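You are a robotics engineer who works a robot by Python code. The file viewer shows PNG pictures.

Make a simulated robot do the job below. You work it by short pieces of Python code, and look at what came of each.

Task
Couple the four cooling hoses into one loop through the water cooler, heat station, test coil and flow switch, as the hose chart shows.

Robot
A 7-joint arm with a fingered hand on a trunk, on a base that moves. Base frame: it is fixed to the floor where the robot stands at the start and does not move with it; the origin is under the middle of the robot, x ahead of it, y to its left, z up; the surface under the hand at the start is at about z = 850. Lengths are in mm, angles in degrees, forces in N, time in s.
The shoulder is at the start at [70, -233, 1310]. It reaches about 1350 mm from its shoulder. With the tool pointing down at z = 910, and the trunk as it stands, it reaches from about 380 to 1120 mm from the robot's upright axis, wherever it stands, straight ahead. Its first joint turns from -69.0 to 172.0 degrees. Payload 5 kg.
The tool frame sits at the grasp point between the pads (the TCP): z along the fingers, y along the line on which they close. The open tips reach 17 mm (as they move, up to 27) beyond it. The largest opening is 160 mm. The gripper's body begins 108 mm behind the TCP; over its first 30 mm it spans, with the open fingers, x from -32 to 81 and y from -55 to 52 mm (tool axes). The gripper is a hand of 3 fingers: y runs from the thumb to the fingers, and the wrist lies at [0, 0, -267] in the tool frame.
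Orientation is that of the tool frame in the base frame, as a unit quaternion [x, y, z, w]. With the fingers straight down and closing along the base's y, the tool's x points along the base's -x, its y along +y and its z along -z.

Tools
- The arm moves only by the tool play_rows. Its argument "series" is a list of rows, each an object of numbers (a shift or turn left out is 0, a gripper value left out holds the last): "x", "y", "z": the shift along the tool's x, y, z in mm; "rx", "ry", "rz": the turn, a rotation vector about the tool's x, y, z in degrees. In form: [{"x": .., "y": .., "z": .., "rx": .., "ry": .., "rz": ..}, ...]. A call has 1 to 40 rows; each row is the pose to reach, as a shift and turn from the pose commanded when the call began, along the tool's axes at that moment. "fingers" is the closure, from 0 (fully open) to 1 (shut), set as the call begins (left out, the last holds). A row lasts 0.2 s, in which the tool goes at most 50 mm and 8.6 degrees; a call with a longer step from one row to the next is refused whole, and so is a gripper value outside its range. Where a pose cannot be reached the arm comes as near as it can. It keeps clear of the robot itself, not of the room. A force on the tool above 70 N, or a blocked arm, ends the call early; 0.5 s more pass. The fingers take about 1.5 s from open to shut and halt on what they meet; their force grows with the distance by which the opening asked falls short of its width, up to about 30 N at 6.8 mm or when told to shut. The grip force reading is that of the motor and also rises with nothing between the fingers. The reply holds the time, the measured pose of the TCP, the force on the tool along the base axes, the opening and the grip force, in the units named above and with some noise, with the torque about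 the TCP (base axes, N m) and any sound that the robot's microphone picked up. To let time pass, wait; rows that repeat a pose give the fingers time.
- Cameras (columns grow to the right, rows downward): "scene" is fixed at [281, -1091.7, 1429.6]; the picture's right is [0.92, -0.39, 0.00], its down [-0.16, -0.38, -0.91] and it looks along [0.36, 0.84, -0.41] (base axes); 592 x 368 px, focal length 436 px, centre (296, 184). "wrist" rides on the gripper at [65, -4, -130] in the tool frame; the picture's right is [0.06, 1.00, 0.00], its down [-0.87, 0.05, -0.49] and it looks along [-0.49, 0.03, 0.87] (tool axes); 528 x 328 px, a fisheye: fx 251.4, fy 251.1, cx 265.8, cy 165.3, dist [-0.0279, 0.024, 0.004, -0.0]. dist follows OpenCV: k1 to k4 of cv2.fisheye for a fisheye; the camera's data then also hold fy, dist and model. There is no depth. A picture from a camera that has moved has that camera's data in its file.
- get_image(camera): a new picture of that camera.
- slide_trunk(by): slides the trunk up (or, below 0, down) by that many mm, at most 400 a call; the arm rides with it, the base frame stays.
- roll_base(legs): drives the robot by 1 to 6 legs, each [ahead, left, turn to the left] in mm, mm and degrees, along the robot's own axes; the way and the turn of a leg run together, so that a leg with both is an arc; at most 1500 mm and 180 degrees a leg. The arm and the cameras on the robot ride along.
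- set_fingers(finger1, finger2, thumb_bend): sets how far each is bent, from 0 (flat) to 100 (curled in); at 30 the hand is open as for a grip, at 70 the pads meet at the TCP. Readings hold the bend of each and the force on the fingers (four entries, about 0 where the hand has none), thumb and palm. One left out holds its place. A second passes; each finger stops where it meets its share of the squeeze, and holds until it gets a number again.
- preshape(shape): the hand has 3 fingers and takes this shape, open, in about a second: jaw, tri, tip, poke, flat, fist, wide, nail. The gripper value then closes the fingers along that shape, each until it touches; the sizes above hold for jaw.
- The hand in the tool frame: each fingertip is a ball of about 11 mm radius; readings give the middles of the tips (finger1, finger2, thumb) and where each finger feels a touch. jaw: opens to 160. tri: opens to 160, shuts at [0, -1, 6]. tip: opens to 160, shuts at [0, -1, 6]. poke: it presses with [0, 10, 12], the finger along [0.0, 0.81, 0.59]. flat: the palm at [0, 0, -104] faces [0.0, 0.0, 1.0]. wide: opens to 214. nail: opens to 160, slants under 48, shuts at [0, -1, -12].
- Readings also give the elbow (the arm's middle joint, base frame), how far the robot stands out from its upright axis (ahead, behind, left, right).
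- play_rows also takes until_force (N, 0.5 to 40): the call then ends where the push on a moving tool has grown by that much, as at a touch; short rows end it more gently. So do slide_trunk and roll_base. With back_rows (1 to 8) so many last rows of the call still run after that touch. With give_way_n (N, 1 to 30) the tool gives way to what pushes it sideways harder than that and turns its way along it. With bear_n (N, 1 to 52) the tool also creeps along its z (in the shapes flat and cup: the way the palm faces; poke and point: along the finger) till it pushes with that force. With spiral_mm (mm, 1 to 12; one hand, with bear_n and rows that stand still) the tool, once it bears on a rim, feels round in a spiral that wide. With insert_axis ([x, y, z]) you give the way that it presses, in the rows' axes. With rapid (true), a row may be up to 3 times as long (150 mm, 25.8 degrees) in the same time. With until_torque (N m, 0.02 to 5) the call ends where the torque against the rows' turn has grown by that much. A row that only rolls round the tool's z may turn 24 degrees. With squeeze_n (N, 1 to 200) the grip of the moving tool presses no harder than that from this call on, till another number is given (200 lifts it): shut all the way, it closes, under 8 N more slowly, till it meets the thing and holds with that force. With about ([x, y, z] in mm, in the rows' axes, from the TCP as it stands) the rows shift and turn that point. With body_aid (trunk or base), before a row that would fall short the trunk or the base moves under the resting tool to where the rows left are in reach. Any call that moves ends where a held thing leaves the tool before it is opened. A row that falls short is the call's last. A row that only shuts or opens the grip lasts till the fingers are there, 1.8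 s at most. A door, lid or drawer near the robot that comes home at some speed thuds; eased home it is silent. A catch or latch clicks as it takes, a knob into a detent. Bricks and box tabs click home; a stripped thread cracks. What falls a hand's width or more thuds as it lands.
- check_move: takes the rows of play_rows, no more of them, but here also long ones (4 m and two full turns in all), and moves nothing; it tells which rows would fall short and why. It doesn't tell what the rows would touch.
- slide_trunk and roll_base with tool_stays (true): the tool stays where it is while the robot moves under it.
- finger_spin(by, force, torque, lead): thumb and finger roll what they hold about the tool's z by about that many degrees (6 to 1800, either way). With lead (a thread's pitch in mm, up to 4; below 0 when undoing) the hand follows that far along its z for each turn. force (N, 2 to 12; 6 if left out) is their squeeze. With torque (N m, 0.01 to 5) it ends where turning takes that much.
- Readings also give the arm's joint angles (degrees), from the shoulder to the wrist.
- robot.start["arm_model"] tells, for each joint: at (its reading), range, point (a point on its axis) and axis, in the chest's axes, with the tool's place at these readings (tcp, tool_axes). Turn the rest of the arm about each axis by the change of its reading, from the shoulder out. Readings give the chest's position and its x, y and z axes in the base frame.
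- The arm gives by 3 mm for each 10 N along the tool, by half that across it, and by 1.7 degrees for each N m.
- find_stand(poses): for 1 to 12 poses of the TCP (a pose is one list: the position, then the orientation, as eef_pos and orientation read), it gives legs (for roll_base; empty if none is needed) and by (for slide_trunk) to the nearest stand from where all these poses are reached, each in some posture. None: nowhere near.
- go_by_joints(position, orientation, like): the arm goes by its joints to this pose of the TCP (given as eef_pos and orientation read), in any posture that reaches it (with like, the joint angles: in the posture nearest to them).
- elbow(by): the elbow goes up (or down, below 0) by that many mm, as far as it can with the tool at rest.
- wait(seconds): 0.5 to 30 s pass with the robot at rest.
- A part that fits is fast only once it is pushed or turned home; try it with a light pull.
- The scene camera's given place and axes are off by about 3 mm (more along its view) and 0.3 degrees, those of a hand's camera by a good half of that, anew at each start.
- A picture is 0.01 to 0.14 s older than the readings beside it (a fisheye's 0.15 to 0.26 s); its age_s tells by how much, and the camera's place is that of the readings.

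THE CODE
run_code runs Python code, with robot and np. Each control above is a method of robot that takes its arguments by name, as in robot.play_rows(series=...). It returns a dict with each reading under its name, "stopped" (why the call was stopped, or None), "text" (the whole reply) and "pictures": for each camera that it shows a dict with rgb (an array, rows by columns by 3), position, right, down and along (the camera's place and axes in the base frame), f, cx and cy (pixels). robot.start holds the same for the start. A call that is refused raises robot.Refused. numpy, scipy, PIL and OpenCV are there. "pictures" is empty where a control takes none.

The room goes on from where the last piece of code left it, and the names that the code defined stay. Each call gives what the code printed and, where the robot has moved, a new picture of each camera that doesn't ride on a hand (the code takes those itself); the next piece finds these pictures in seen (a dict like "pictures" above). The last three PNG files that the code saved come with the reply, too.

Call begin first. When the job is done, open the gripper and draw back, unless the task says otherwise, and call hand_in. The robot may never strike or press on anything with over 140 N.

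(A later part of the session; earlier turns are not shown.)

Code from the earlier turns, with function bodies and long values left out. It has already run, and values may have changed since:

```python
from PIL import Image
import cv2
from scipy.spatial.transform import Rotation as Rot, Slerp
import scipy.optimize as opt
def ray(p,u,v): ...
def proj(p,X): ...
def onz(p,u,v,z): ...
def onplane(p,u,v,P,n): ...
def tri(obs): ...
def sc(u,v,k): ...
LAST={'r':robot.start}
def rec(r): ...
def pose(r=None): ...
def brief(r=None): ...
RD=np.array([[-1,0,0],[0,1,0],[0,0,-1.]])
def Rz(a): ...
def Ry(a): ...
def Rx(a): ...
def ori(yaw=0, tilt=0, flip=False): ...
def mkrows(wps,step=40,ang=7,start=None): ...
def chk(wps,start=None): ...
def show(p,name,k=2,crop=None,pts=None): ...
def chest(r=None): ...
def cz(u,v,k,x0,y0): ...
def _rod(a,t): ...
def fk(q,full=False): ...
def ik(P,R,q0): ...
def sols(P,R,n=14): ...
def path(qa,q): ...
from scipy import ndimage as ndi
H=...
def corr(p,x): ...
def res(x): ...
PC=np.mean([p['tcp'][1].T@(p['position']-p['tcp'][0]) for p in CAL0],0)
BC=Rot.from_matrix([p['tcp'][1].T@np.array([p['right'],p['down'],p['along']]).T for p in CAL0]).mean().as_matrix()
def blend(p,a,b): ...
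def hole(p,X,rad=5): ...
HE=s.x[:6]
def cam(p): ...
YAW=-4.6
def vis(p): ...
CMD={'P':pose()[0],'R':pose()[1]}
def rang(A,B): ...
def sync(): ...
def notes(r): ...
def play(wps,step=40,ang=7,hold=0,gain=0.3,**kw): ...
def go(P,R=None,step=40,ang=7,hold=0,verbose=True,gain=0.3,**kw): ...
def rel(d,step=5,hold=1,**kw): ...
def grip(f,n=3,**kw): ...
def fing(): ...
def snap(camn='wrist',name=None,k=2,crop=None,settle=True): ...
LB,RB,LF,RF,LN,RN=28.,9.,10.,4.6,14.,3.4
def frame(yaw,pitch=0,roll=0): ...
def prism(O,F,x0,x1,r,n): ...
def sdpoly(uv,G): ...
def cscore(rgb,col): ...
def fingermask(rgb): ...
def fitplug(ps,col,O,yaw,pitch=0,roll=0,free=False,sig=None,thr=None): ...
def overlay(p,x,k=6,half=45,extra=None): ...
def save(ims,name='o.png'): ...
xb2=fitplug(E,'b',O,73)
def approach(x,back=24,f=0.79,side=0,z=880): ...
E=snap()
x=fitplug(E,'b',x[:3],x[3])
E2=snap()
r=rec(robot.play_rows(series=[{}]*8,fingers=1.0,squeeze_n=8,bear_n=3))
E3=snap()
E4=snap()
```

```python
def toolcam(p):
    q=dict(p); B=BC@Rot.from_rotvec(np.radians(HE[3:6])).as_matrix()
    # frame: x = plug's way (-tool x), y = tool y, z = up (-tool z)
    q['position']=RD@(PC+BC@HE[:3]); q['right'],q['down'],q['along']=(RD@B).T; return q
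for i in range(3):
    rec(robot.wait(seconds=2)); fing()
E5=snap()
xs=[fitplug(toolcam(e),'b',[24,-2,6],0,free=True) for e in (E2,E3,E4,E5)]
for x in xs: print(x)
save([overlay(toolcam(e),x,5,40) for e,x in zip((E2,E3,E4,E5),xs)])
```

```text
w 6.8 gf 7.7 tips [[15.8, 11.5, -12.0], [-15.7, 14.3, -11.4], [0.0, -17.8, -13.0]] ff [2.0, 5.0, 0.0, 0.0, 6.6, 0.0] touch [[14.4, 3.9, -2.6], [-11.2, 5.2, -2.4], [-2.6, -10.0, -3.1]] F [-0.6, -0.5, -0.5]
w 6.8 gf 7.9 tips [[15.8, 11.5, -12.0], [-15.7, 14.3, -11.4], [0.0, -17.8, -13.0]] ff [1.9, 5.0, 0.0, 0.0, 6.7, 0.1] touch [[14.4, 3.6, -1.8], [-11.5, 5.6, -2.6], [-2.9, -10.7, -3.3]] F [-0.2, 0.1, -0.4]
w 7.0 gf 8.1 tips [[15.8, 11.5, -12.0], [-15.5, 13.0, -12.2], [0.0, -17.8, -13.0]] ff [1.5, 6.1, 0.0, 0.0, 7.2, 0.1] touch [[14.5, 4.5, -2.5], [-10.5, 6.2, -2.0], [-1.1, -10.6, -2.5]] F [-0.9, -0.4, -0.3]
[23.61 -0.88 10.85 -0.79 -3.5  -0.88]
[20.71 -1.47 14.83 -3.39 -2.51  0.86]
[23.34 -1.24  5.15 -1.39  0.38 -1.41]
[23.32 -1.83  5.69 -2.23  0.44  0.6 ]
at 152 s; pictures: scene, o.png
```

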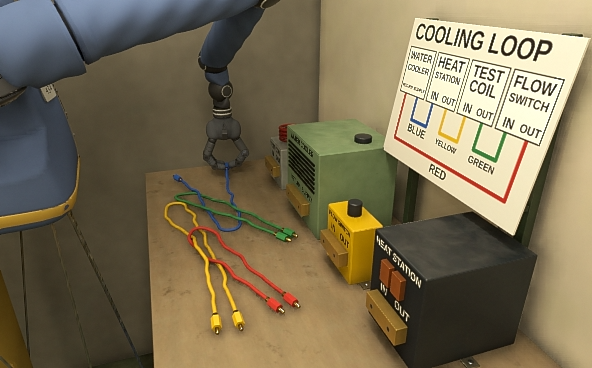

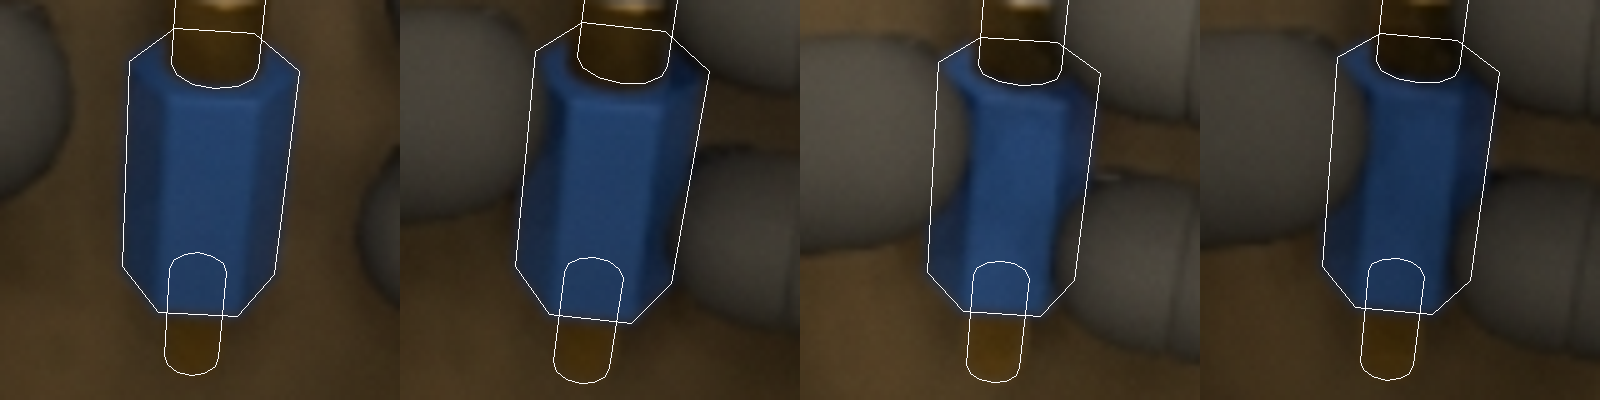

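```python
rel([0,0,-12],step=4)
ims=[]
for sq in (12,18,26):
    r=grip(1.0,8,squeeze_n=sq); fing(); rec(robot.wait(seconds=2)); fing()
    e=snap(); x=fitplug(toolcam(e),'b',[24,-2,5],0,free=True); print(sq,x); ims.append(overlay(toolcam(e),x,5,45))
    if r['stopped']: break
save(ims)
```

```text
t 152.7 pos [593.7, 251.4, 861.2] F [0.6, 0.1, -0.5] M [-0.02, 0.02, -0.01] w 7.0 gf 7.8 J [105.4, -8.7, -118.7, 99.5, -57.1, 10.0, 31.8] stop None
w 6.1 gf 12.5 tips [[15.3, 11.2, -10.5], [-14.5, 13.9, -12.8], [0.0, -17.8, -13.0]] ff [3.9, 7.4, 0.0, 0.0, 10.6, 0.0] touch [[14.5, 3.0, -1.6], [-10.9, 6.1, -3.0], [1.3, -11.1, -3.1]] F [-0.3, 0.3, -0.6]
w 6.1 gf 12.4 tips [[15.3, 11.2, -10.5], [-14.5, 13.9, -12.8], [0.0, -17.8, -13.0]] ff [3.9, 7.4, 0.0, 0.0, 10.6, 0.0] touch [[13.9, 3.9, -1.6], [-10.5, 6.0, -2.9], [0.9, -9.9, -3.5]] F [-0.2, 0.3, -0.2]
12 [26.9  -1.9   2.89 -4.95 11.52  1.05]
w 5.7 gf 18.4 tips [[15.3, 11.2, -10.5], [-14.7, 13.4, -12.2], [0.0, -17.8, -13.0]] ff [6.9, 9.5, 0.1, 0.0, 15.9, 0.0] touch [[13.7, 3.9, -2.2], [-9.9, 6.0, -3.0], [1.1, -10.5, -2.4]] F [0.8, 0.4, -0.3]
w 5.7 gf 18.3 tips [[15.3, 11.2, -10.5], [-14.7, 13.4, -12.2], [0.0, -17.8, -13.0]] ff [6.8, 9.6, 0.0, 0.0, 15.9, 0.0] touch [[14.2, 4.0, -2.7], [-10.2, 5.9, -3.0], [0.7, -9.2, -2.5]] F [0.2, 0.1, -0.4]
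18 [28.95 -2.16  0.02 -5.94 10.63 -0.44]
w 4.5 gf 26.0 tips [[15.3, 11.2, -10.5], [-15.0, 12.7, -11.0], [0.0, -17.8, -13.0]] ff [10.1, 12.9, 0.0, 0.1, 23.5, 0.1] touch [[13.8, 3.9, -1.7], [-9.4, 6.8, -2.7], [-0.4, -10.5, -2.0]] F [-0.1, 1.1, 0.1]
w 4.5 gf 26.3 tips [[15.3, 11.2, -10.5], [-15.0, 12.7, -11.0], [0.0, -17.8, -13.0]] ff [10.0, 13.0, 0.0, 0.1, 23.5, 0.1] touch [[13.6, 3.4, -2.0], [-9.7, 5.8, -3.9], [0.0, -9.8, -2.4]] F [-0.5, 0.8, 0.8]
26 [29.7  -1.98 -1.2  -5.87 10.81 -0.37]
at 165 s; pictures: scene, o.png
```

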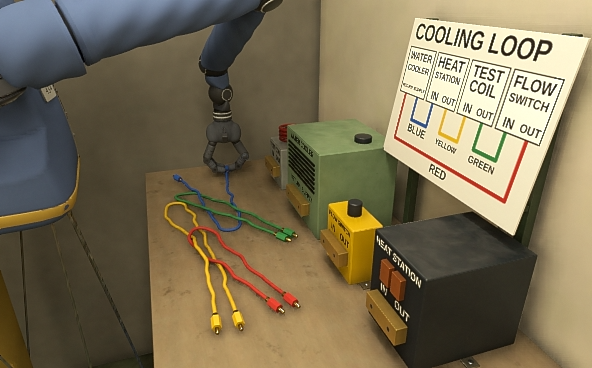

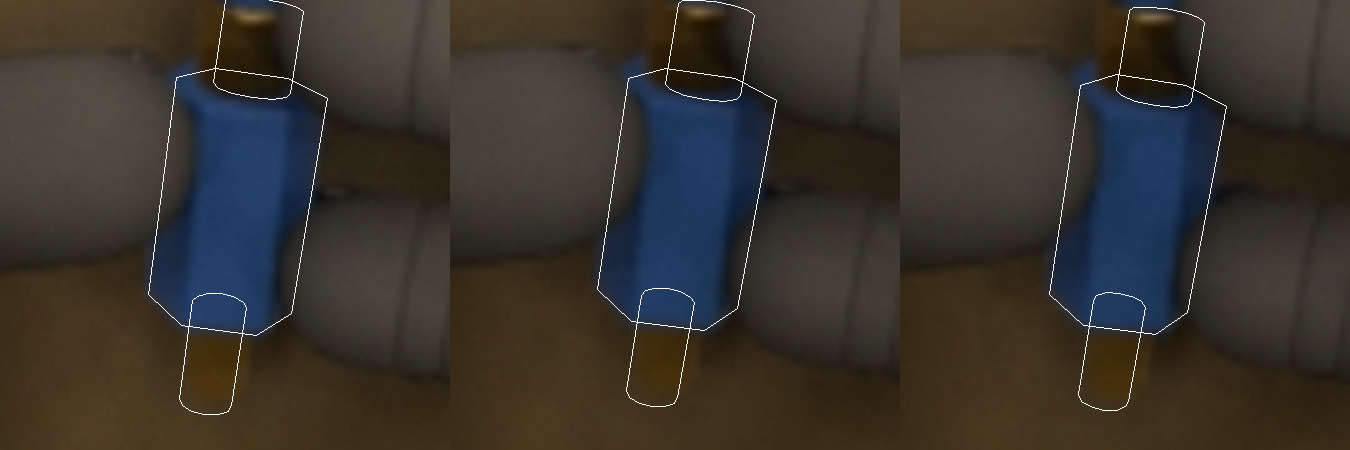

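```python
rel([0,0,-12],step=1.5,hold=0,until_force=2)
grip(0.8,6); rel([0,0,60],step=15)
rec(robot.preshape(shape='jaw'))
def ortho(ps,x0=280,x1=760,y0=-720,y1=380,k=1.4,z=855,grid=True):
    xs=np.arange(x1,x0,-1/k);ys=np.arange(y1,y0,-1/k);X,Y=np.meshgrid(xs,ys,indexing='ij')
    W=np.stack([X.ravel(),Y.ravel(),np.full(X.size,z)],1);best=np.full(X.size,1e9);out=np.zeros((X.size,3),np.uint8)
    for p in ps:
        uv=proj(p,W).astype(np.float32);u=uv[:,0].reshape(X.shape);v=uv[:,1].reshape(X.shape)
        im=cv2.remap(p['rgb'],u,v,cv2.INTER_CUBIC).reshape(-1,3)
        bad=cv2.remap(HM.astype(np.uint8),u,v,cv2.INTER_NEAREST,borderValue=1).ravel()>0
        d=np.linalg.norm(W-p['position'],axis=1)+bad*1e6; m=(d<best)&~bad; out[m]=im[m];best[m]=d[m]
    out=out.reshape(*X.shape,3).copy()
    if grid:
        for x in range(int(np.ceil(x0/50))*50,x1,50):
            for y in range(int(np.ceil(y0/50))*50,y1,50):
                cv2.drawMarker(out,(int((y1-y)*k),int((x1-x)*k)),(255,255,255),cv2.MARKER_CROSS,5,1)
            cv2.putText(out,str(x),(2,int((x1-x)*k)+4),0,0.45,(255,255,255),1)
        for y in range(int(np.ceil(y0/100))*100,y1,100): cv2.putText(out,str(y),(int((y1-y)*k)-14,out.shape[0]-5),0,0.45,(255,255,255),1)
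    return out
HM=np.zeros((328,528),np.uint8)
cv2.fillPoly(HM,[np.array([[60,328],[72,180],[95,130],[125,118],[150,130],[150,200],[185,300],[350,300],[372,170],[385,125],[405,114],[445,135],[472,175],[480,328]])],1)
yy,xx=np.mgrid[0:328,0:528];HM[np.hypot(xx-265,yy-165)>278]=1;HM[300:]=1
def survey(ys,x=500,z=1080,name='m.png',**kw):
    ps=[]
    for y in ys:
        r=go([x,y,z],ori(0),hold=1,verbose=False); ps.append(snap())
    Image.fromarray(ortho(ps,**kw)).save(name); return ps
go([560,200,1080],ori(0))
SV=survey([200,0,-200,-380],x=530)
```

```text
NOTE ["stopped in row 4: the force on the tool changed by as much as was asked; the commanded pose now lies on the row's line, as far along as the tool got"]
t 166.6 pos [593.7, 253.0, 855.3] F [-0.2, 0.8, 0.4] M [0.01, 0.02, -0.03] w 3.0 gf 25.5 J [105.0, -8.8, -118.9, 99.4, -57.0, 9.7, 31.8] stop stopped in row 4: the force on the tool changed by as much as was asked; the commanded pose now lies on the row's line, as far along as the tool got
t 170.2 pos [594.1, 252.7, 915.7] F [-0.4, -0.4, -0.4] M [0.0, -0.01, 0.01] w 31.4 gf 0.1 J [108.8, -7.2, -115.2, 101.2, -59.6, 13.0, 32.4] stop None
t 173.9 pos [560.9, 196.8, 1081.1] F [-0.4, 0.8, -0.8] M [-0.01, 0.02, 0.01] w 159.4 gf 0.0 J [116.5, 2.1, -101.9, 111.5, -70.2, 19.9, 110.4] stop None
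at 184 s; pictures: scene, m.png
```

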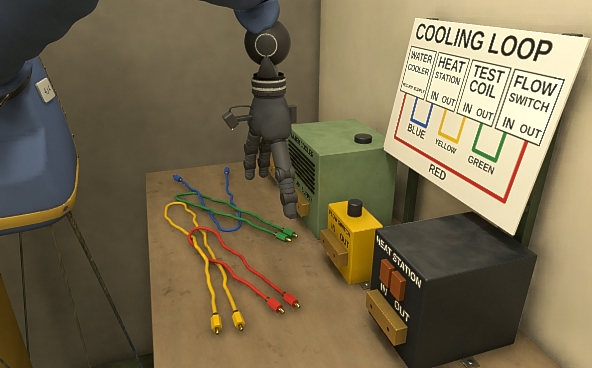

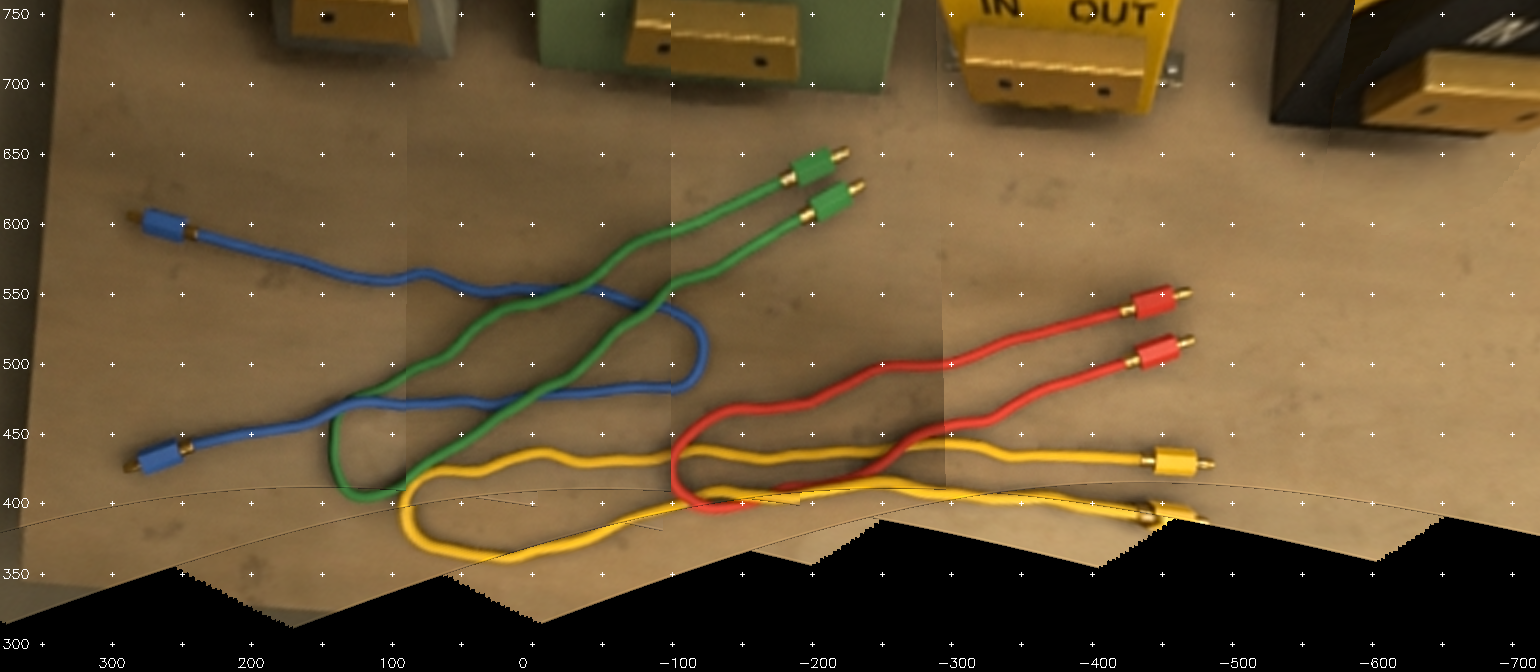

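```python
def rake_pose(xy,yaw,z,roll=7):
    R=ori(yaw)@Rx(roll)
    if (R@np.array([0,1,0]))[2]>0: R=ori(yaw)@Rx(-roll)
    return np.array([xy[0],xy[1],z+11])-R@np.array([0,90.3,6.5]),R
P,R=rake_pose((608,-168),-60,880)
print(P,chk([(P+[0,0,80],R),(P,R),(P+[0,0,-30],R),(P+[-50,-30,-30],R)]))
go(P+[0,0,80],R); go(P,R,hold=2)
E=snap(); tips=np.array(LAST['r']['fingertips']); T=CMD['P']+tips@CMD['R'].T; print(T)
T[:,2]=856
show(E,'e.png',3,None,proj(E,T));
```

```text
[ 531.07 -212.42  908.46] every row is in reach
fingertips at the last pose, as now bent (base frame): [[551.0, -187.0, 860.0], [567.0, -212.0, 860.0], [402.0, -289.0, 883.0]]
t 186.0 pos [532.3, -212.2, 986.9] F [-0.4, 0.0, -0.5] M [0.0, -0.01, -0.01] w 159.4 gf 0.1 J [118.7, 39.9, -122.3, 133.2, -70.0, 13.0, 148.0] stop None
t 187.2 pos [532.7, -208.1, 904.4] F [0.1, -0.2, -0.6] M [-0.04, -0.03, 0.02] w 159.4 gf 0.0 J [111.6, 38.1, -125.6, 131.2, -66.7, 4.7, 147.4] stop None
[[ 600.79 -154.16  891.47]
 [ 616.61 -179.44  890.25]
 [ 451.5  -257.25  912.9 ]]
at 188 s; pictures: scene, e.png
```

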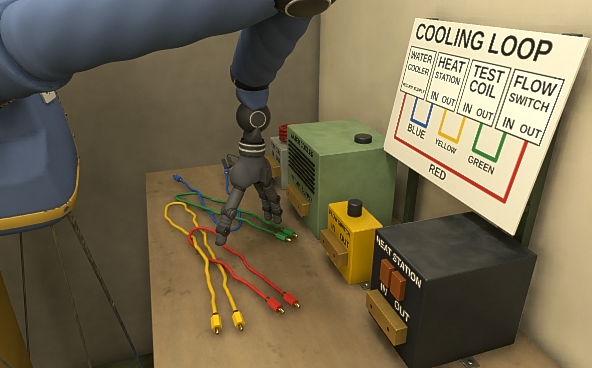

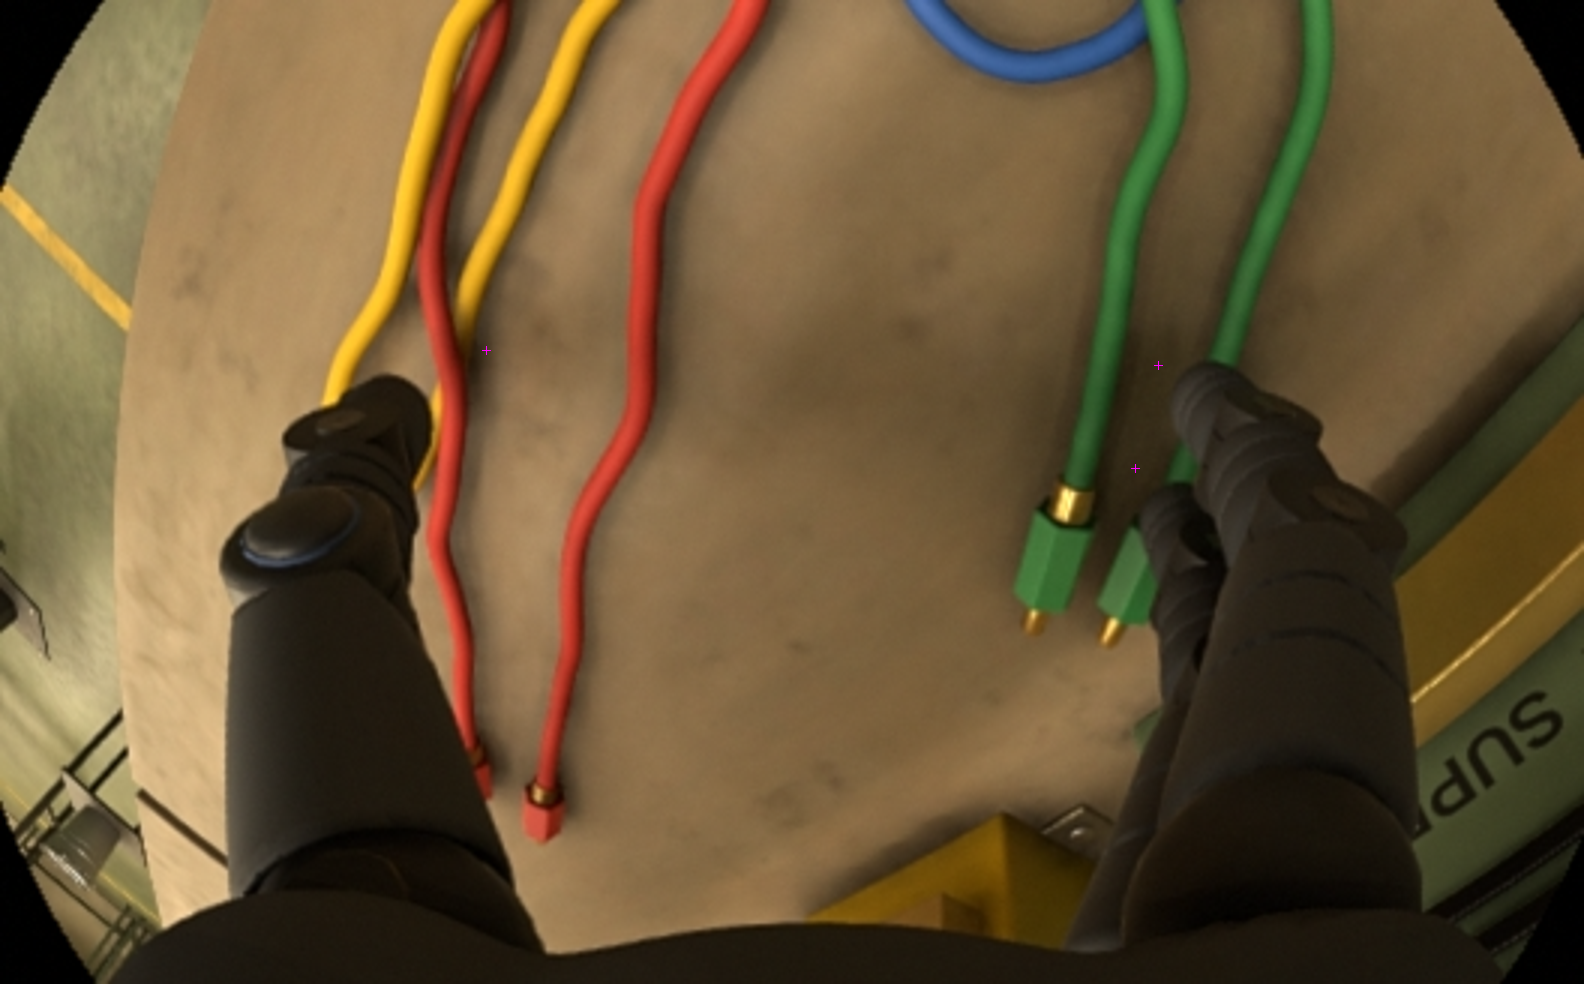

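```python
def u(yaw): return np.array([np.cos(np.radians(yaw)),np.sin(np.radians(yaw)),0])
rel([0,0,-15],step=8)
r=rel([0,0,-20],step=1.5,hold=0,until_force=2); fing()
rel([0,0,0.7],step=2,hold=0)
rel(-20*u(30)+8*u(-60),step=5); fing()
E1=snap()
rel(-32*u(30)+4*u(-60),step=5); fing()
E2=snap()
rel(4*u(30)+[0,0,40],step=10)
E3=snap()
save([show(e,None,2,(230,0,500,260)) for e in (E1,E2,E3)])
```

```text
t 188.5 pos [531.7, -209.8, 891.4] F [0.0, 0.4, -0.3] M [0.02, 0.01, 0.01] w 159.4 gf 0.2 J [110.3, 38.1, -126.0, 130.8, -66.4, 3.3, 147.0] stop None
  NOTE ["stopped in row 14: the force on the tool changed by as much as was asked; the commanded pose now lies on the row's line, as far along as the tool got"]
t 191.8 pos [533.2, -212.8, 876.7] F [-0.1, 0.2, 2.0] M [0.03, -0.1, 0.02] w 159.7 gf 0.2 J [108.8, 38.3, -126.4, 130.2, -66.0, 1.7, 146.2] stop stopped in row 14: the force on the tool changed by as much as was asked; the commanded pose now lies on the row's line, as far along as the tool got
w 159.7 gf 0.2 tips [[14.9, 91.3, 5.5], [-15.1, 90.9, 6.0], [0.1, -92.4, 5.6]] ff [0.7, 0.5, 0.0, 0.0, 0.0, 0.1] touch [[15.0, 92.3, 15.9], [-15.6, 92.3, 15.6], None] F [-0.1, 0.2, 2.0]
t 192.9 pos [531.8, -213.2, 876.6] F [0.9, -0.1, 1.9] M [0.08, -0.12, 0.02] w 159.6 gf 0.2 J [108.8, 38.4, -126.4, 130.3, -66.0, 1.6, 146.3] stop None
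t 194.5 pos [516.9, -229.8, 876.4] F [-0.2, 0.6, 1.6] M [0.07, -0.17, 0.01] w 159.8 gf 0.0 J [109.1, 40.6, -127.0, 132.2, -66.4, 0.5, 145.8] stop None
w 159.8 gf 0.0 tips [[14.8, 90.9, 5.9], [-14.8, 90.9, 6.3], [0.1, -92.4, 5.6]] ff [0.8, 0.9, 0.0, 0.0, 0.1, 0.1] touch [[14.8, 92.2, 15.7], [-15.5, 92.1, 16.0], None] F [-0.2, 0.6, 1.6]
t 196.7 pos [493.3, -249.5, 877.6] F [0.0, -0.1, 0.8] M [0.04, -0.05, -0.02] w 159.9 gf 0.0 J [109.5, 43.5, -127.7, 135.1, -67.2, -0.9, 145.7] stop None
w 159.9 gf 0.0 tips [[14.8, 90.9, 5.9], [-15.1, 90.9, 6.2], [0.1, -92.4, 5.6]] ff [0.2, 0.3, 0.1, 0.0, 0.0, 0.1] touch None F [0.0, -0.1, 0.8]
t 198.7 pos [497.0, -245.9, 918.1] F [-0.1, 0.5, -1.3] M [0.0, 0.04, 0.0] w 159.6 gf 0.0 J [113.5, 43.8, -126.1, 136.4, -68.8, 3.8, 146.8] stop None
at 199 s; pictures: scene, o.png
```

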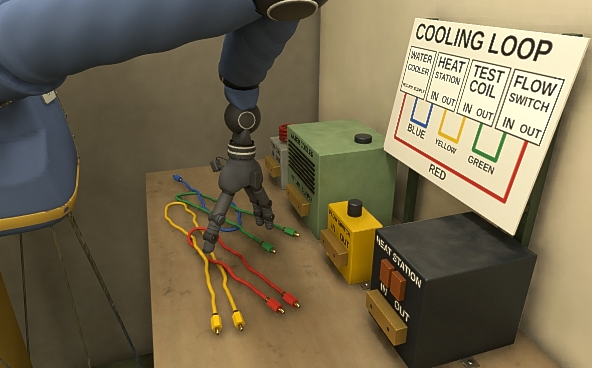

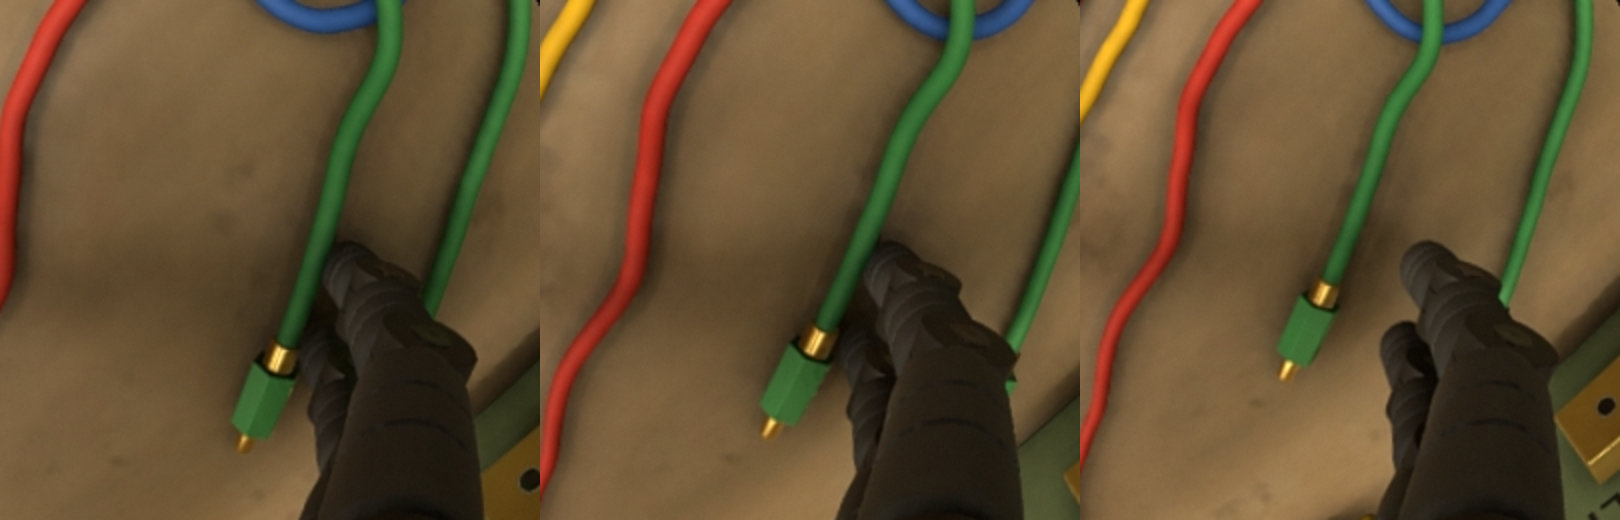

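```python
def findplug(p,col,uv,yaw):
    x=fitplug(p,col,onz(p,*uv,858),yaw); return fitplug(p,col,x[:3],x[3])
def nail(f=0.8):
    if LAST['r']['shape']!='nail': rec(robot.preshape(shape='nail'))
    grip(f,3,squeeze_n=200)
def lineup(x,col,back=25.5,f=0.8):
    go([*(x[:2]-back*u(x[3])[:2]),max(CMD['P'][2],900)],ori(x[3]),verbose=False)
    nail(f)
    approach(x,back,f,z=890); E=snap(); x=fitplug(E,col,[x[0],x[1],858],x[3]); print(x)
    im1=show(E,None,2,(130,0,400,270))
    approach(x,back,f,z=872); E=snap(); x=fitplug(E,col,[x[0],x[1],858],x[3])
    # pose relative to the hand, from the camera alone
    h=float(858-0.5*(CMD['P'][2]+E['tcp'][0][2]))
    xt=fitplug(toolcam(E),col,[back,0,h],0); print('rel',xt)
    save([im1,overlay(toolcam(E),xt)])
    return xt
def pick(xt,back=25.5,side=-1.0,sq=8):
    yaw=np.degrees(np.arctan2(-CMD['R'][1,0],-CMD['R'][0,0])); F=frame(yaw)
    O=CMD['P']+F@np.array([xt[0],xt[1],0]); y2=yaw+xt[3]
    P=O-back*u(y2)-side*u(y2+90); P[2]=860
    go(P,ori(y2),step=6,gain=0,verbose=False)
    r=rel([0,0,-16],step=1.5,hold=0,until_force=2.5); fing()
    if not r['stopped'] or CMD['P'][2]>852.5: print('no clean touch'); return False
    r=rec(robot.play_rows(series=[{}]*8,fingers=1.0,squeeze_n=sq,bear_n=3)); sync(); fing()
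    r=rel([0,0,24],step=6); fing()
    if r['stopped']: return False
    grip(1.0,5,squeeze_n=20); fing()
    return True
xg=findplug(E3,'g',(230+(1290-1080)/2,358/2),-68);print(xg)
xt=lineup(xg,'g')
```

```text
[ 573.09 -258.77  855.09  -72.49    0.16    2.45]
t 205.3 pos [563.6, -233.0, 889.3] F [0.4, -0.2, -0.3] M [0.0, 0.0, 0.01] w 31.6 gf 0.1 J [108.2, 45.3, -123.0, 130.4, -66.8, -2.7, 153.4] stop None
[ 572.03 -258.55  855.76  -71.13   -0.09   -1.37]
t 206.8 pos [562.8, -236.7, 872.7] F [-0.1, 0.0, 0.2] M [0.03, 0.0, 0.04] w 31.6 gf 0.0 J [106.6, 45.3, -123.5, 129.9, -66.2, -4.6, 151.4] stop None
rel [ 25.37   1.05 -17.1   -0.31  -0.14  -1.4 ]
at 207 s; pictures: scene, o.png
```

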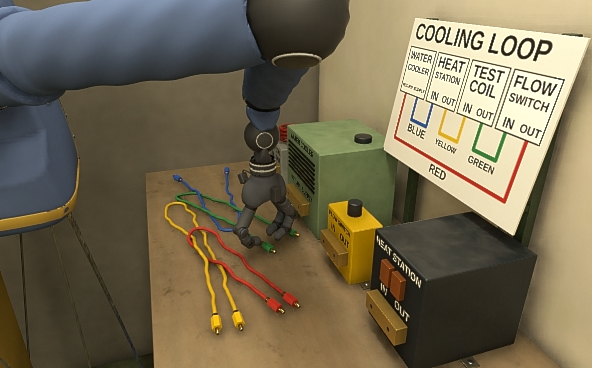

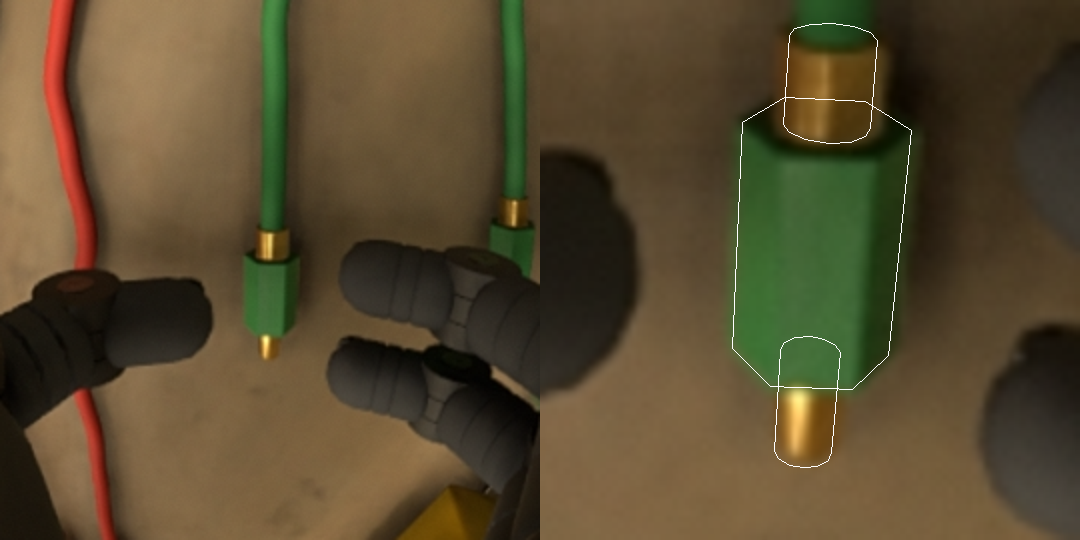

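```python
RF=5.0
def fitplug(ps,col,O,yaw,pitch=0,roll=0,free=False,sig=None):
    if isinstance(ps,dict): ps=[ps]
    x=np.array([*O,yaw,pitch,roll,0],float); x0=x.copy()
    sig=np.array(list(sig if sig is not None else ([20,20,4,20,15,30] if free else [30,30,.02,30,.05,1]))+[0.3],float)
    for blur,rad in [(4,16),(1.5,7),(0.55,4)]:
        D=[]
        for p in ps:
            sc_=cscore(p['rgb'],col); 
            if blur>1: sc_=ndi.gaussian_filter((sc_>0.5)*1.,blur)
            yy,xx=np.mgrid[0:sc_.shape[0],0:sc_.shape[1]];G=np.stack([xx.ravel(),yy.ravel()],1).astype(float)
            F=frame(*x[3:6]); sd=sdpoly(proj(p,prism(x[:3],F,-LB,0,RB,6)),G)
            sh=sdpoly(proj(p,prism(x[:3],F,-LB-45,-LB,RF,10)),G)
            sel=(sd<rad)&(sh>(1.5 if blur<1 else -9))&~fingermask(p['rgb']).ravel()
            if col=='y' and blur<1: sel&=(sdpoly(proj(p,prism(x[:3],F,0,LN,RN,10)),G)>1.5)|(sd<-1)
            D.append((p,G[sel],sc_.ravel()[sel]))
        def rs(x):
            F=frame(*x[3:6]);V=prism(x[:3],F,-LB,0,RB,6)
            o=[(1/(1+np.exp(np.clip((sdpoly(proj(p,V),G)-x[6])/(blur*0.6+0.1),-30,30)))-s)/0.25 for p,G,s in D]
            o=np.concatenate(o); o=np.sign(o)*np.sqrt(2*(np.sqrt(1+o*o)-1))
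            return np.r_[o,(x-x0)/sig*(1 if blur<1 else 3)]
        s=opt.least_squares(rs,x,x_scale=[1,1,1,3,3,10,.3],max_nfev=30);x=s.x
    return x[:6]
E=snap(); xt=fitplug(toolcam(E),'g',[25.5,0,858-872.4],0);print(xt)
im0=overlay(toolcam(E),xt)
ok=pick(xt);print(ok)
E=snap(); save([im0,show(E,None,6,(220,95,310,185))])
```

```text
[ 23.92   0.9  -14.4   -0.45  -0.    -0.49]
  NOTE ["stopped in row 9: the force on the tool changed by as much as was asked; the commanded pose now lies on the row's line, as far along as the tool got"]
t 211.0 pos [564.1, -232.1, 848.7] F [-0.1, 0.6, 1.2] M [-0.02, -0.01, 0.01] w 31.9 gf 0.1 J [104.1, 44.6, -123.6, 128.5, -65.4, -6.5, 151.2] stop stopped in row 9: the force on the tool changed by as much as was asked; the commanded pose now lies on the row's line, as far along as the tool got
w 31.9 gf 0.1 tips [[14.8, 26.0, -11.8], [-14.2, 26.6, -11.5], [-0.4, -28.5, -12.6]] ff [0.1, 0.4, 0.1, 0.0, 0.9, 0.0] touch [None, [-16.3, 19.6, -1.4], [0.2, -28.6, -0.4]] F [-0.1, 0.6, 1.2]
w 11.8 gf 8.0 tips [[14.6, 12.1, -12.1], [-14.9, 17.4, -11.6], [-0.4, -19.5, -13.9]] ff [4.6, 4.7, 0.0, 0.1, 7.6, 0.0] touch [[13.9, 5.4, -8.0], [-15.1, 10.8, -8.6], [0.3, -11.6, -10.0]] F [0.0, -0.7, 4.1]
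t 214.6 pos [566.5, -233.5, 873.8] F [-0.7, -0.1, -1.3] M [-0.03, -0.02, -0.03] w 10.9 gf 7.4 J [105.9, 45.3, -122.3, 129.6, -67.0, -4.5, 151.8] stop None
w 10.9 gf 7.4 tips [[14.6, 12.1, -12.1], [-14.9, 17.4, -11.6], [0.7, -20.5, -13.0]] ff [2.8, 3.3, 0.0, 0.0, 6.2, 0.0] touch [[12.8, 4.0, -9.9], [-14.8, 8.0, -9.7], [-0.1, -11.4, -9.7]] F [-0.7, -0.1, -1.3]
w 9.0 gf 20.2 tips [[14.6, 12.1, -12.1], [-15.4, 15.8, -13.2], [0.0, -19.2, -12.9]] ff [7.0, 8.5, 0.0, 0.0, 16.0, 0.1] touch [[12.7, 4.0, -10.2], [-14.8, 8.5, -10.3], [0.4, -10.9, -10.0]] F [-0.2, 1.4, -0.5]
True
at 216 s; pictures: scene, o.png
```

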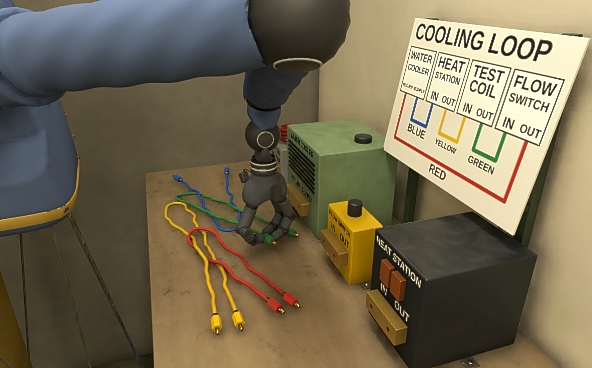

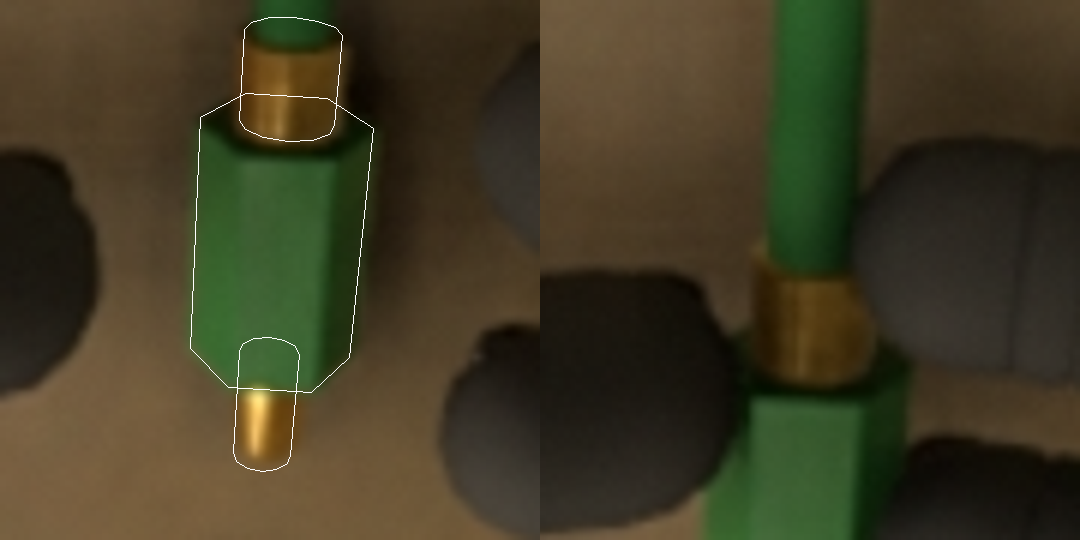

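```python
def inhand(E,col,x0=None):
    t=LAST['r'].get('touch'); zs=[-c[2] for c in t if c is not None] if t else [9]
    z=float(np.mean(zs))
    return fitplug(toolcam(E),col,[25.5,-1,z],0,sig=[10,10,.15,15,1.0,20])
xh=inhand(E,'g');print(xh)
def tcp_for(k,xh,gap,dy=0,dz=0,tilt=0):
    # tool pose that puts the nipple tip 'gap' mm before the hole
    W=frame(YAW,tilt)@Rz(-xh[3]); tip=xh[:3]+LN*frame(*xh[3:])[:,0]
    return H[k]-gap*u(YAW)+dy*u(YAW+90)+[0,0,dz]-W@tip, W@RD
P,R=tcp_for('fIN',xh,15)
go([570,-260,905],ori(-55),step=15,ang=4)
go([585,-335,905],R,step=15,ang=4);fing()
go(P,R,step=10,hold=2);fing()
E=snap(); xh=inhand(E,'g');print(xh)
S=snap('scene');c=proj(S,H['fIN'])[0]
save([overlay(toolcam(E),xh,6,55,proj(E,H['fIN'])),show(S,None,6,(c[0]-70,c[1]-70,c[0]+40,c[1]+40))])
```

```text
[26.4  -1.26  9.68 -5.77  0.09 -2.07]
t 217.6 pos [570.0, -260.1, 903.4] F [0.0, 0.4, -0.4] M [-0.02, 0.0, 0.01] w 8.9 gf 20.4 J [109.7, 48.4, -122.9, 130.1, -68.2, -1.6, 132.4] stop None
t 221.0 pos [585.0, -334.6, 903.6] F [-0.3, -0.7, -0.4] M [0.03, -0.03, -0.05] w 7.5 gf 19.7 J [113.2, 55.3, -127.3, 127.0, -68.0, -0.3, 66.5] stop None
w 7.5 gf 19.7 tips [[14.8, 11.8, -10.8], [-16.1, 13.9, -11.9], [0.5, -17.9, -13.5]] ff [5.5, 8.0, 0.0, 0.0, 15.9, 0.1] touch [[13.5, 4.3, -9.1], [-16.8, 7.2, -6.2], [-1.6, -8.8, -6.5]] F [-0.3, -0.7, -0.4]
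t 222.1 pos [607.8, -340.4, 901.5] F [-0.2, 1.3, -0.7] M [-0.04, -0.01, -0.1] w 6.2 gf 19.7 J [112.4, 54.8, -126.9, 123.7, -67.8, 0.5, 63.6] stop None
w 6.2 gf 19.7 tips [[14.8, 11.8, -10.8], [-16.1, 13.9, -11.9], [-0.4, -16.5, -13.3]] ff [6.5, 8.1, 0.0, 0.0, 17.1, 0.0] touch [[13.2, 3.8, -9.0], [-17.4, 7.3, -4.9], [-1.7, -9.2, -7.2]] F [-0.2, 1.3, -0.7]
[23.78 -1.01  7.   -3.13 -0.48  6.29]
at 223 s; pictures: scene, o.png
```

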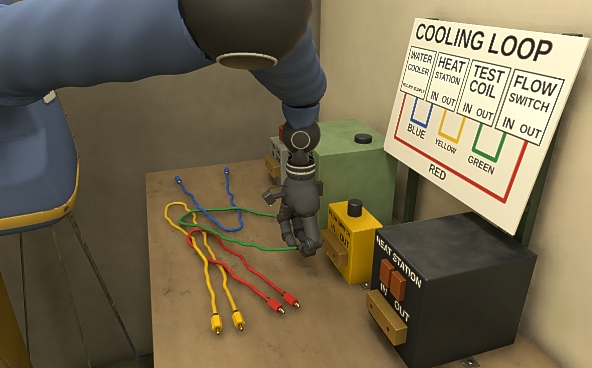

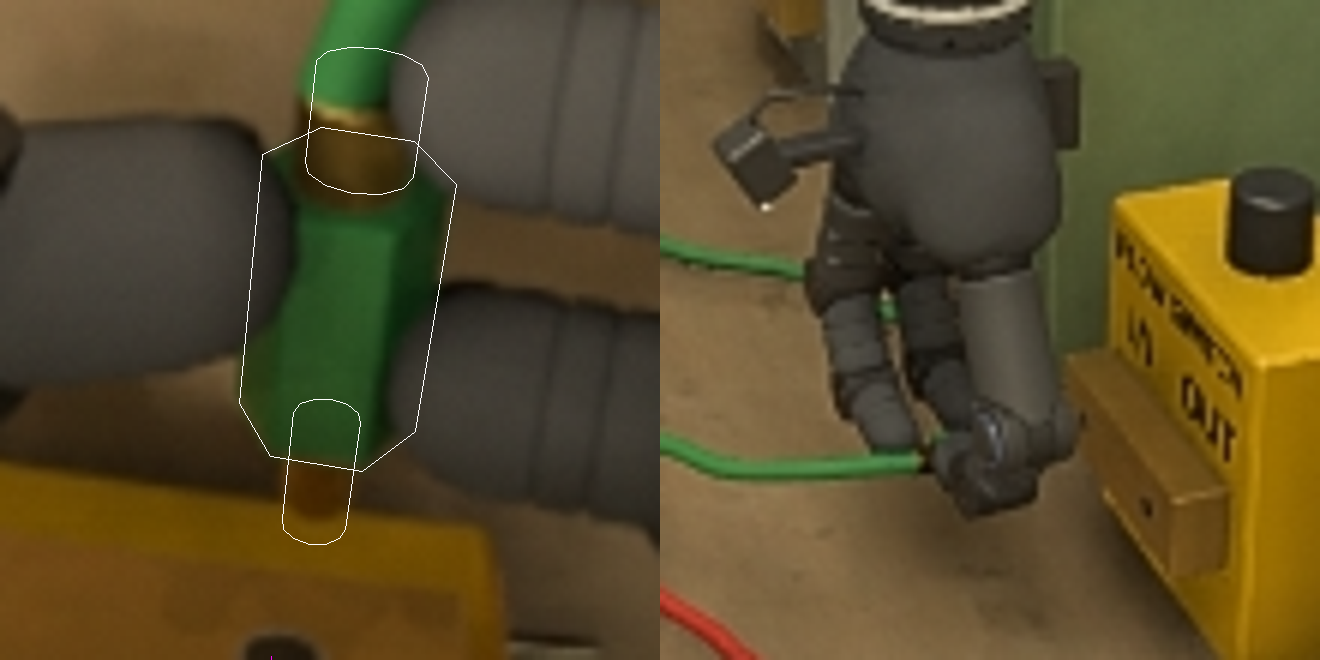

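```python
TC=toolcam(E)
def org(x,half): 
    c=proj(TC,x[:3]-frame(*x[3:])[:,0]*10)[0]; return max(int(c[0]-half),0),max(int(c[1]-half),0)
o=org(xt,45)
ref=[cz(*p,6,*o) for p in [(293,50),(285,158),(272,390),(264,466)]]
for uv,h in zip(ref,(5,7.8,7.8,1.9)): print(onz(TC,*uv,-14.4+h)-xt[:3])
LM=[onz(TC,*uv,-14.4+h)-xt[:3] for uv,h in zip(ref,(5,7.8,7.8,1.9))]
LM=np.array(LM);LM[:,1]=0
def lmfit(uvs,z,zs=1.0):
    def rs(x):
        F=frame(x[3],x[4]); return np.r_[((proj(TC,x[:3]+LM@F.T)-uvs)/0.5).ravel(),((x[:3]-24*F[:,0])[2]-z)/zs]
    s=opt.least_squares(rs,[25,0,z,0,0]); return np.r_[s.x,0],s.fun
o=org(xh,55); uvs=np.array([cz(*p,6,*o) for p in [(345,118),(351,226),(322,460),(314,520)]])
print(lmfit(uvs,7.2))
x=fitplug(TC,'g',[24,-1,5],-3,-10,sig=[10,10,.3,15,15,20]);print(x)
save([overlay(TC,lmfit(uvs,7.2)[0],7,55),overlay(TC,x,7,55)])
```

```text
[-37.84   0.23   5.  ]
[-27.34   0.08   7.8 ]
[0.06 0.36 7.8 ]
[14.39  0.21  1.9 ]
(array([24.77, -1.23,  3.97, -1.05, -6.31,  0.  ]), array([ 2.24, -1.82, -2.92,  1.99,  0.16,  0.12,  0.59, -0.21, -0.59]))
[ 20.76  -0.77   4.99   0.18 -39.83   8.4 ]
at 223 s; pictures: o.png
```

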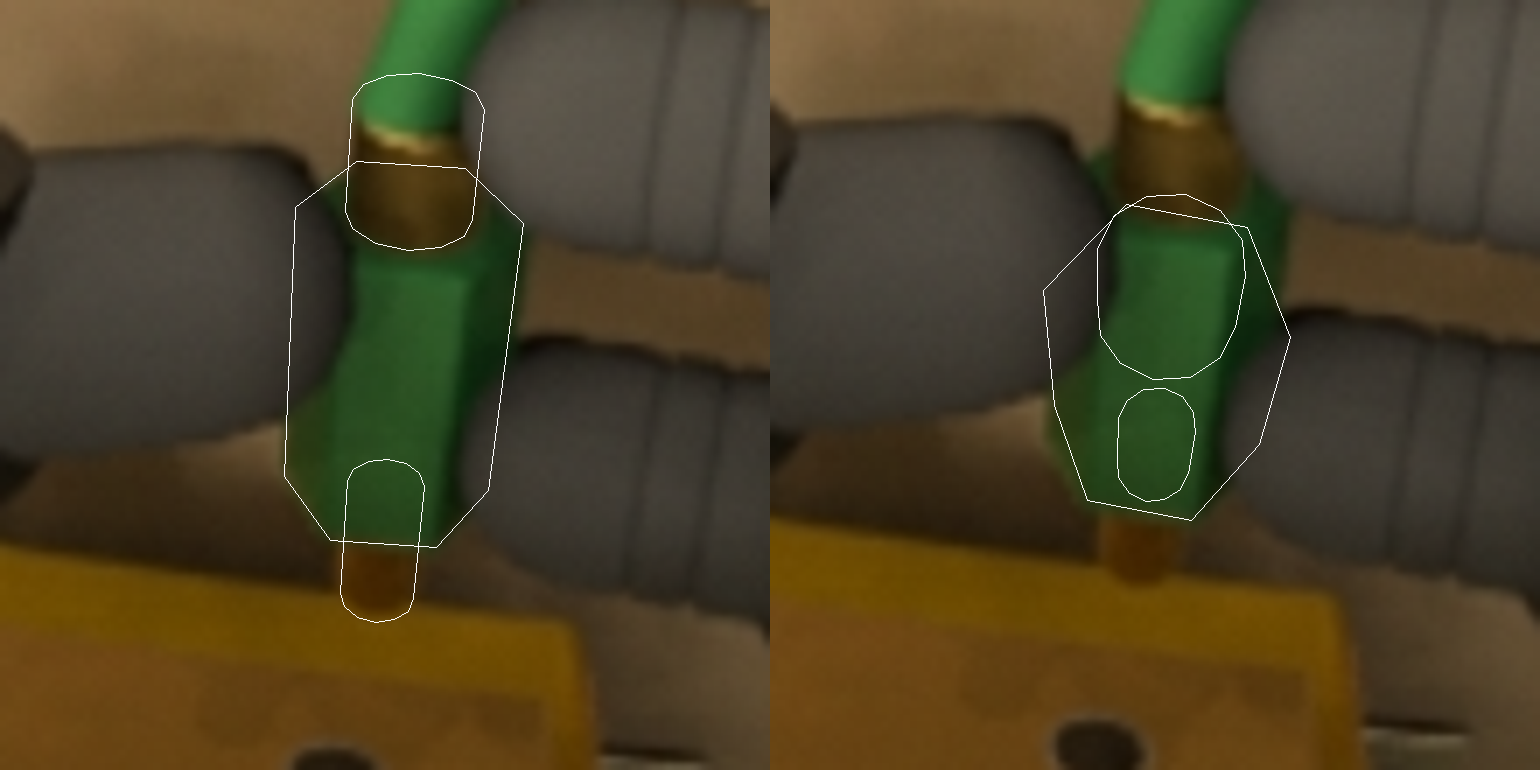

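```python
xh=lmfit(uvs,7.2)[0]; xh[4]=-7
def tcp_for(k,xh,gap,dy=0,dz=0,tilt=0):
    W=frame(YAW,tilt)@frame(xh[3],xh[4]).T; tip=xh[:3]+LN*frame(*xh[3:])[:,0]
    return H[k]-gap*u(YAW)+dy*u(YAW+90)+[0,0,dz]-W@tip, W@RD
def holerel(E,k,xh):
    # where the hole is, relative to the nipple tip (along, left, up), from this picture, taking its height as known
    uv=hole(E,H[k],rad=7)
    if uv is None: return None,None
    P,R=CMD['P'],CMD['R']; W=R@RD; o,d=ray(TC,*uv); o=P+W@o; d=W@d
    tip=P+W@(xh[:3]+LN*frame(*xh[3:])[:,0]); F=frame(YAW)
    Xa=o+d*((H[k]-o)@u(YAW))/(d@u(YAW)); Xz=o+d*(H[k][2]-o[2])/d[2]
    print('hole-tip: by plane',F.T@(Xa-tip),' by height',F.T@(Xz-tip))
    return F.T@(Xa-tip),uv
P,R=tcp_for('fIN',xh,6); go(P,R,step=5,ang=3,hold=2); fing()
E=snap(); d,uv=holerel(E,'fIN',xh)
save([overlay(TC|{'rgb':E['rgb']},xh,7,55,[uv])])
```

```text
t 223.7 pos [620.3, -339.6, 900.9] F [0.7, 1.1, -0.3] M [0.02, 0.04, -0.07] w 6.2 gf 20.2 J [109.9, 56.9, -123.5, 126.3, -68.2, -7.8, 69.1] stop None
w 6.2 gf 20.2 tips [[14.8, 11.8, -10.8], [-16.1, 13.9, -11.9], [-0.4, -16.5, -13.3]] ff [6.6, 8.0, 0.0, 0.0, 17.2, 0.1] touch [[13.4, 4.4, -9.5], [-17.1, 7.1, -5.4], [-1.9, -8.6, -6.5]] F [0.7, 1.1, -0.3]
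Traceback (most recent call last):
  File "code38", line 17, in <module>
    save([overlay(TC|{'rgb':E['rgb']},xh,7,55,[uv])])
          ~~~~~~~^^^^^^^^^^^^^^^^^^^^^^^^^^^^^^^^^^
  File "code25", line 43, in overlay
    im=show(p,None,k,(x0,y0,x0+2*half,y0+2*half),extra)
  File "code3", line 58, in show
    for u,v in pts:
        ^^^
TypeError: cannot unpack non-iterable NoneType object
at 224 s; pictures: scene
```

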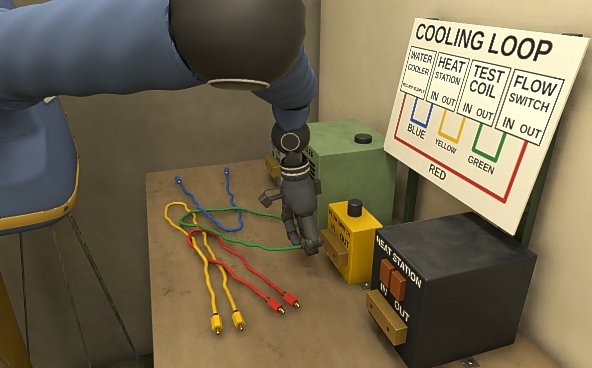

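```python
def viewins(E,k,xh,name='o.png',z=8):
    a=frame(*xh[3:])[:,0]; tip=xh[:3]+LN*a
    pts=np.vstack([proj(TC,[tip+s*a for s in (0,3,6,9,12,15)]),proj(E,H[k])])
    im=show(E,None,z,(215,120,315,240),pts); im2=show(E,None,z,(215,120,315,240))
    im2=np.clip(255*(im2/255.)**0.65,0,255).astype(np.uint8)
    save([im,im2],name)
viewins(E,'fIN',xh)
```

```text
at 224 s; pictures: o.png
```

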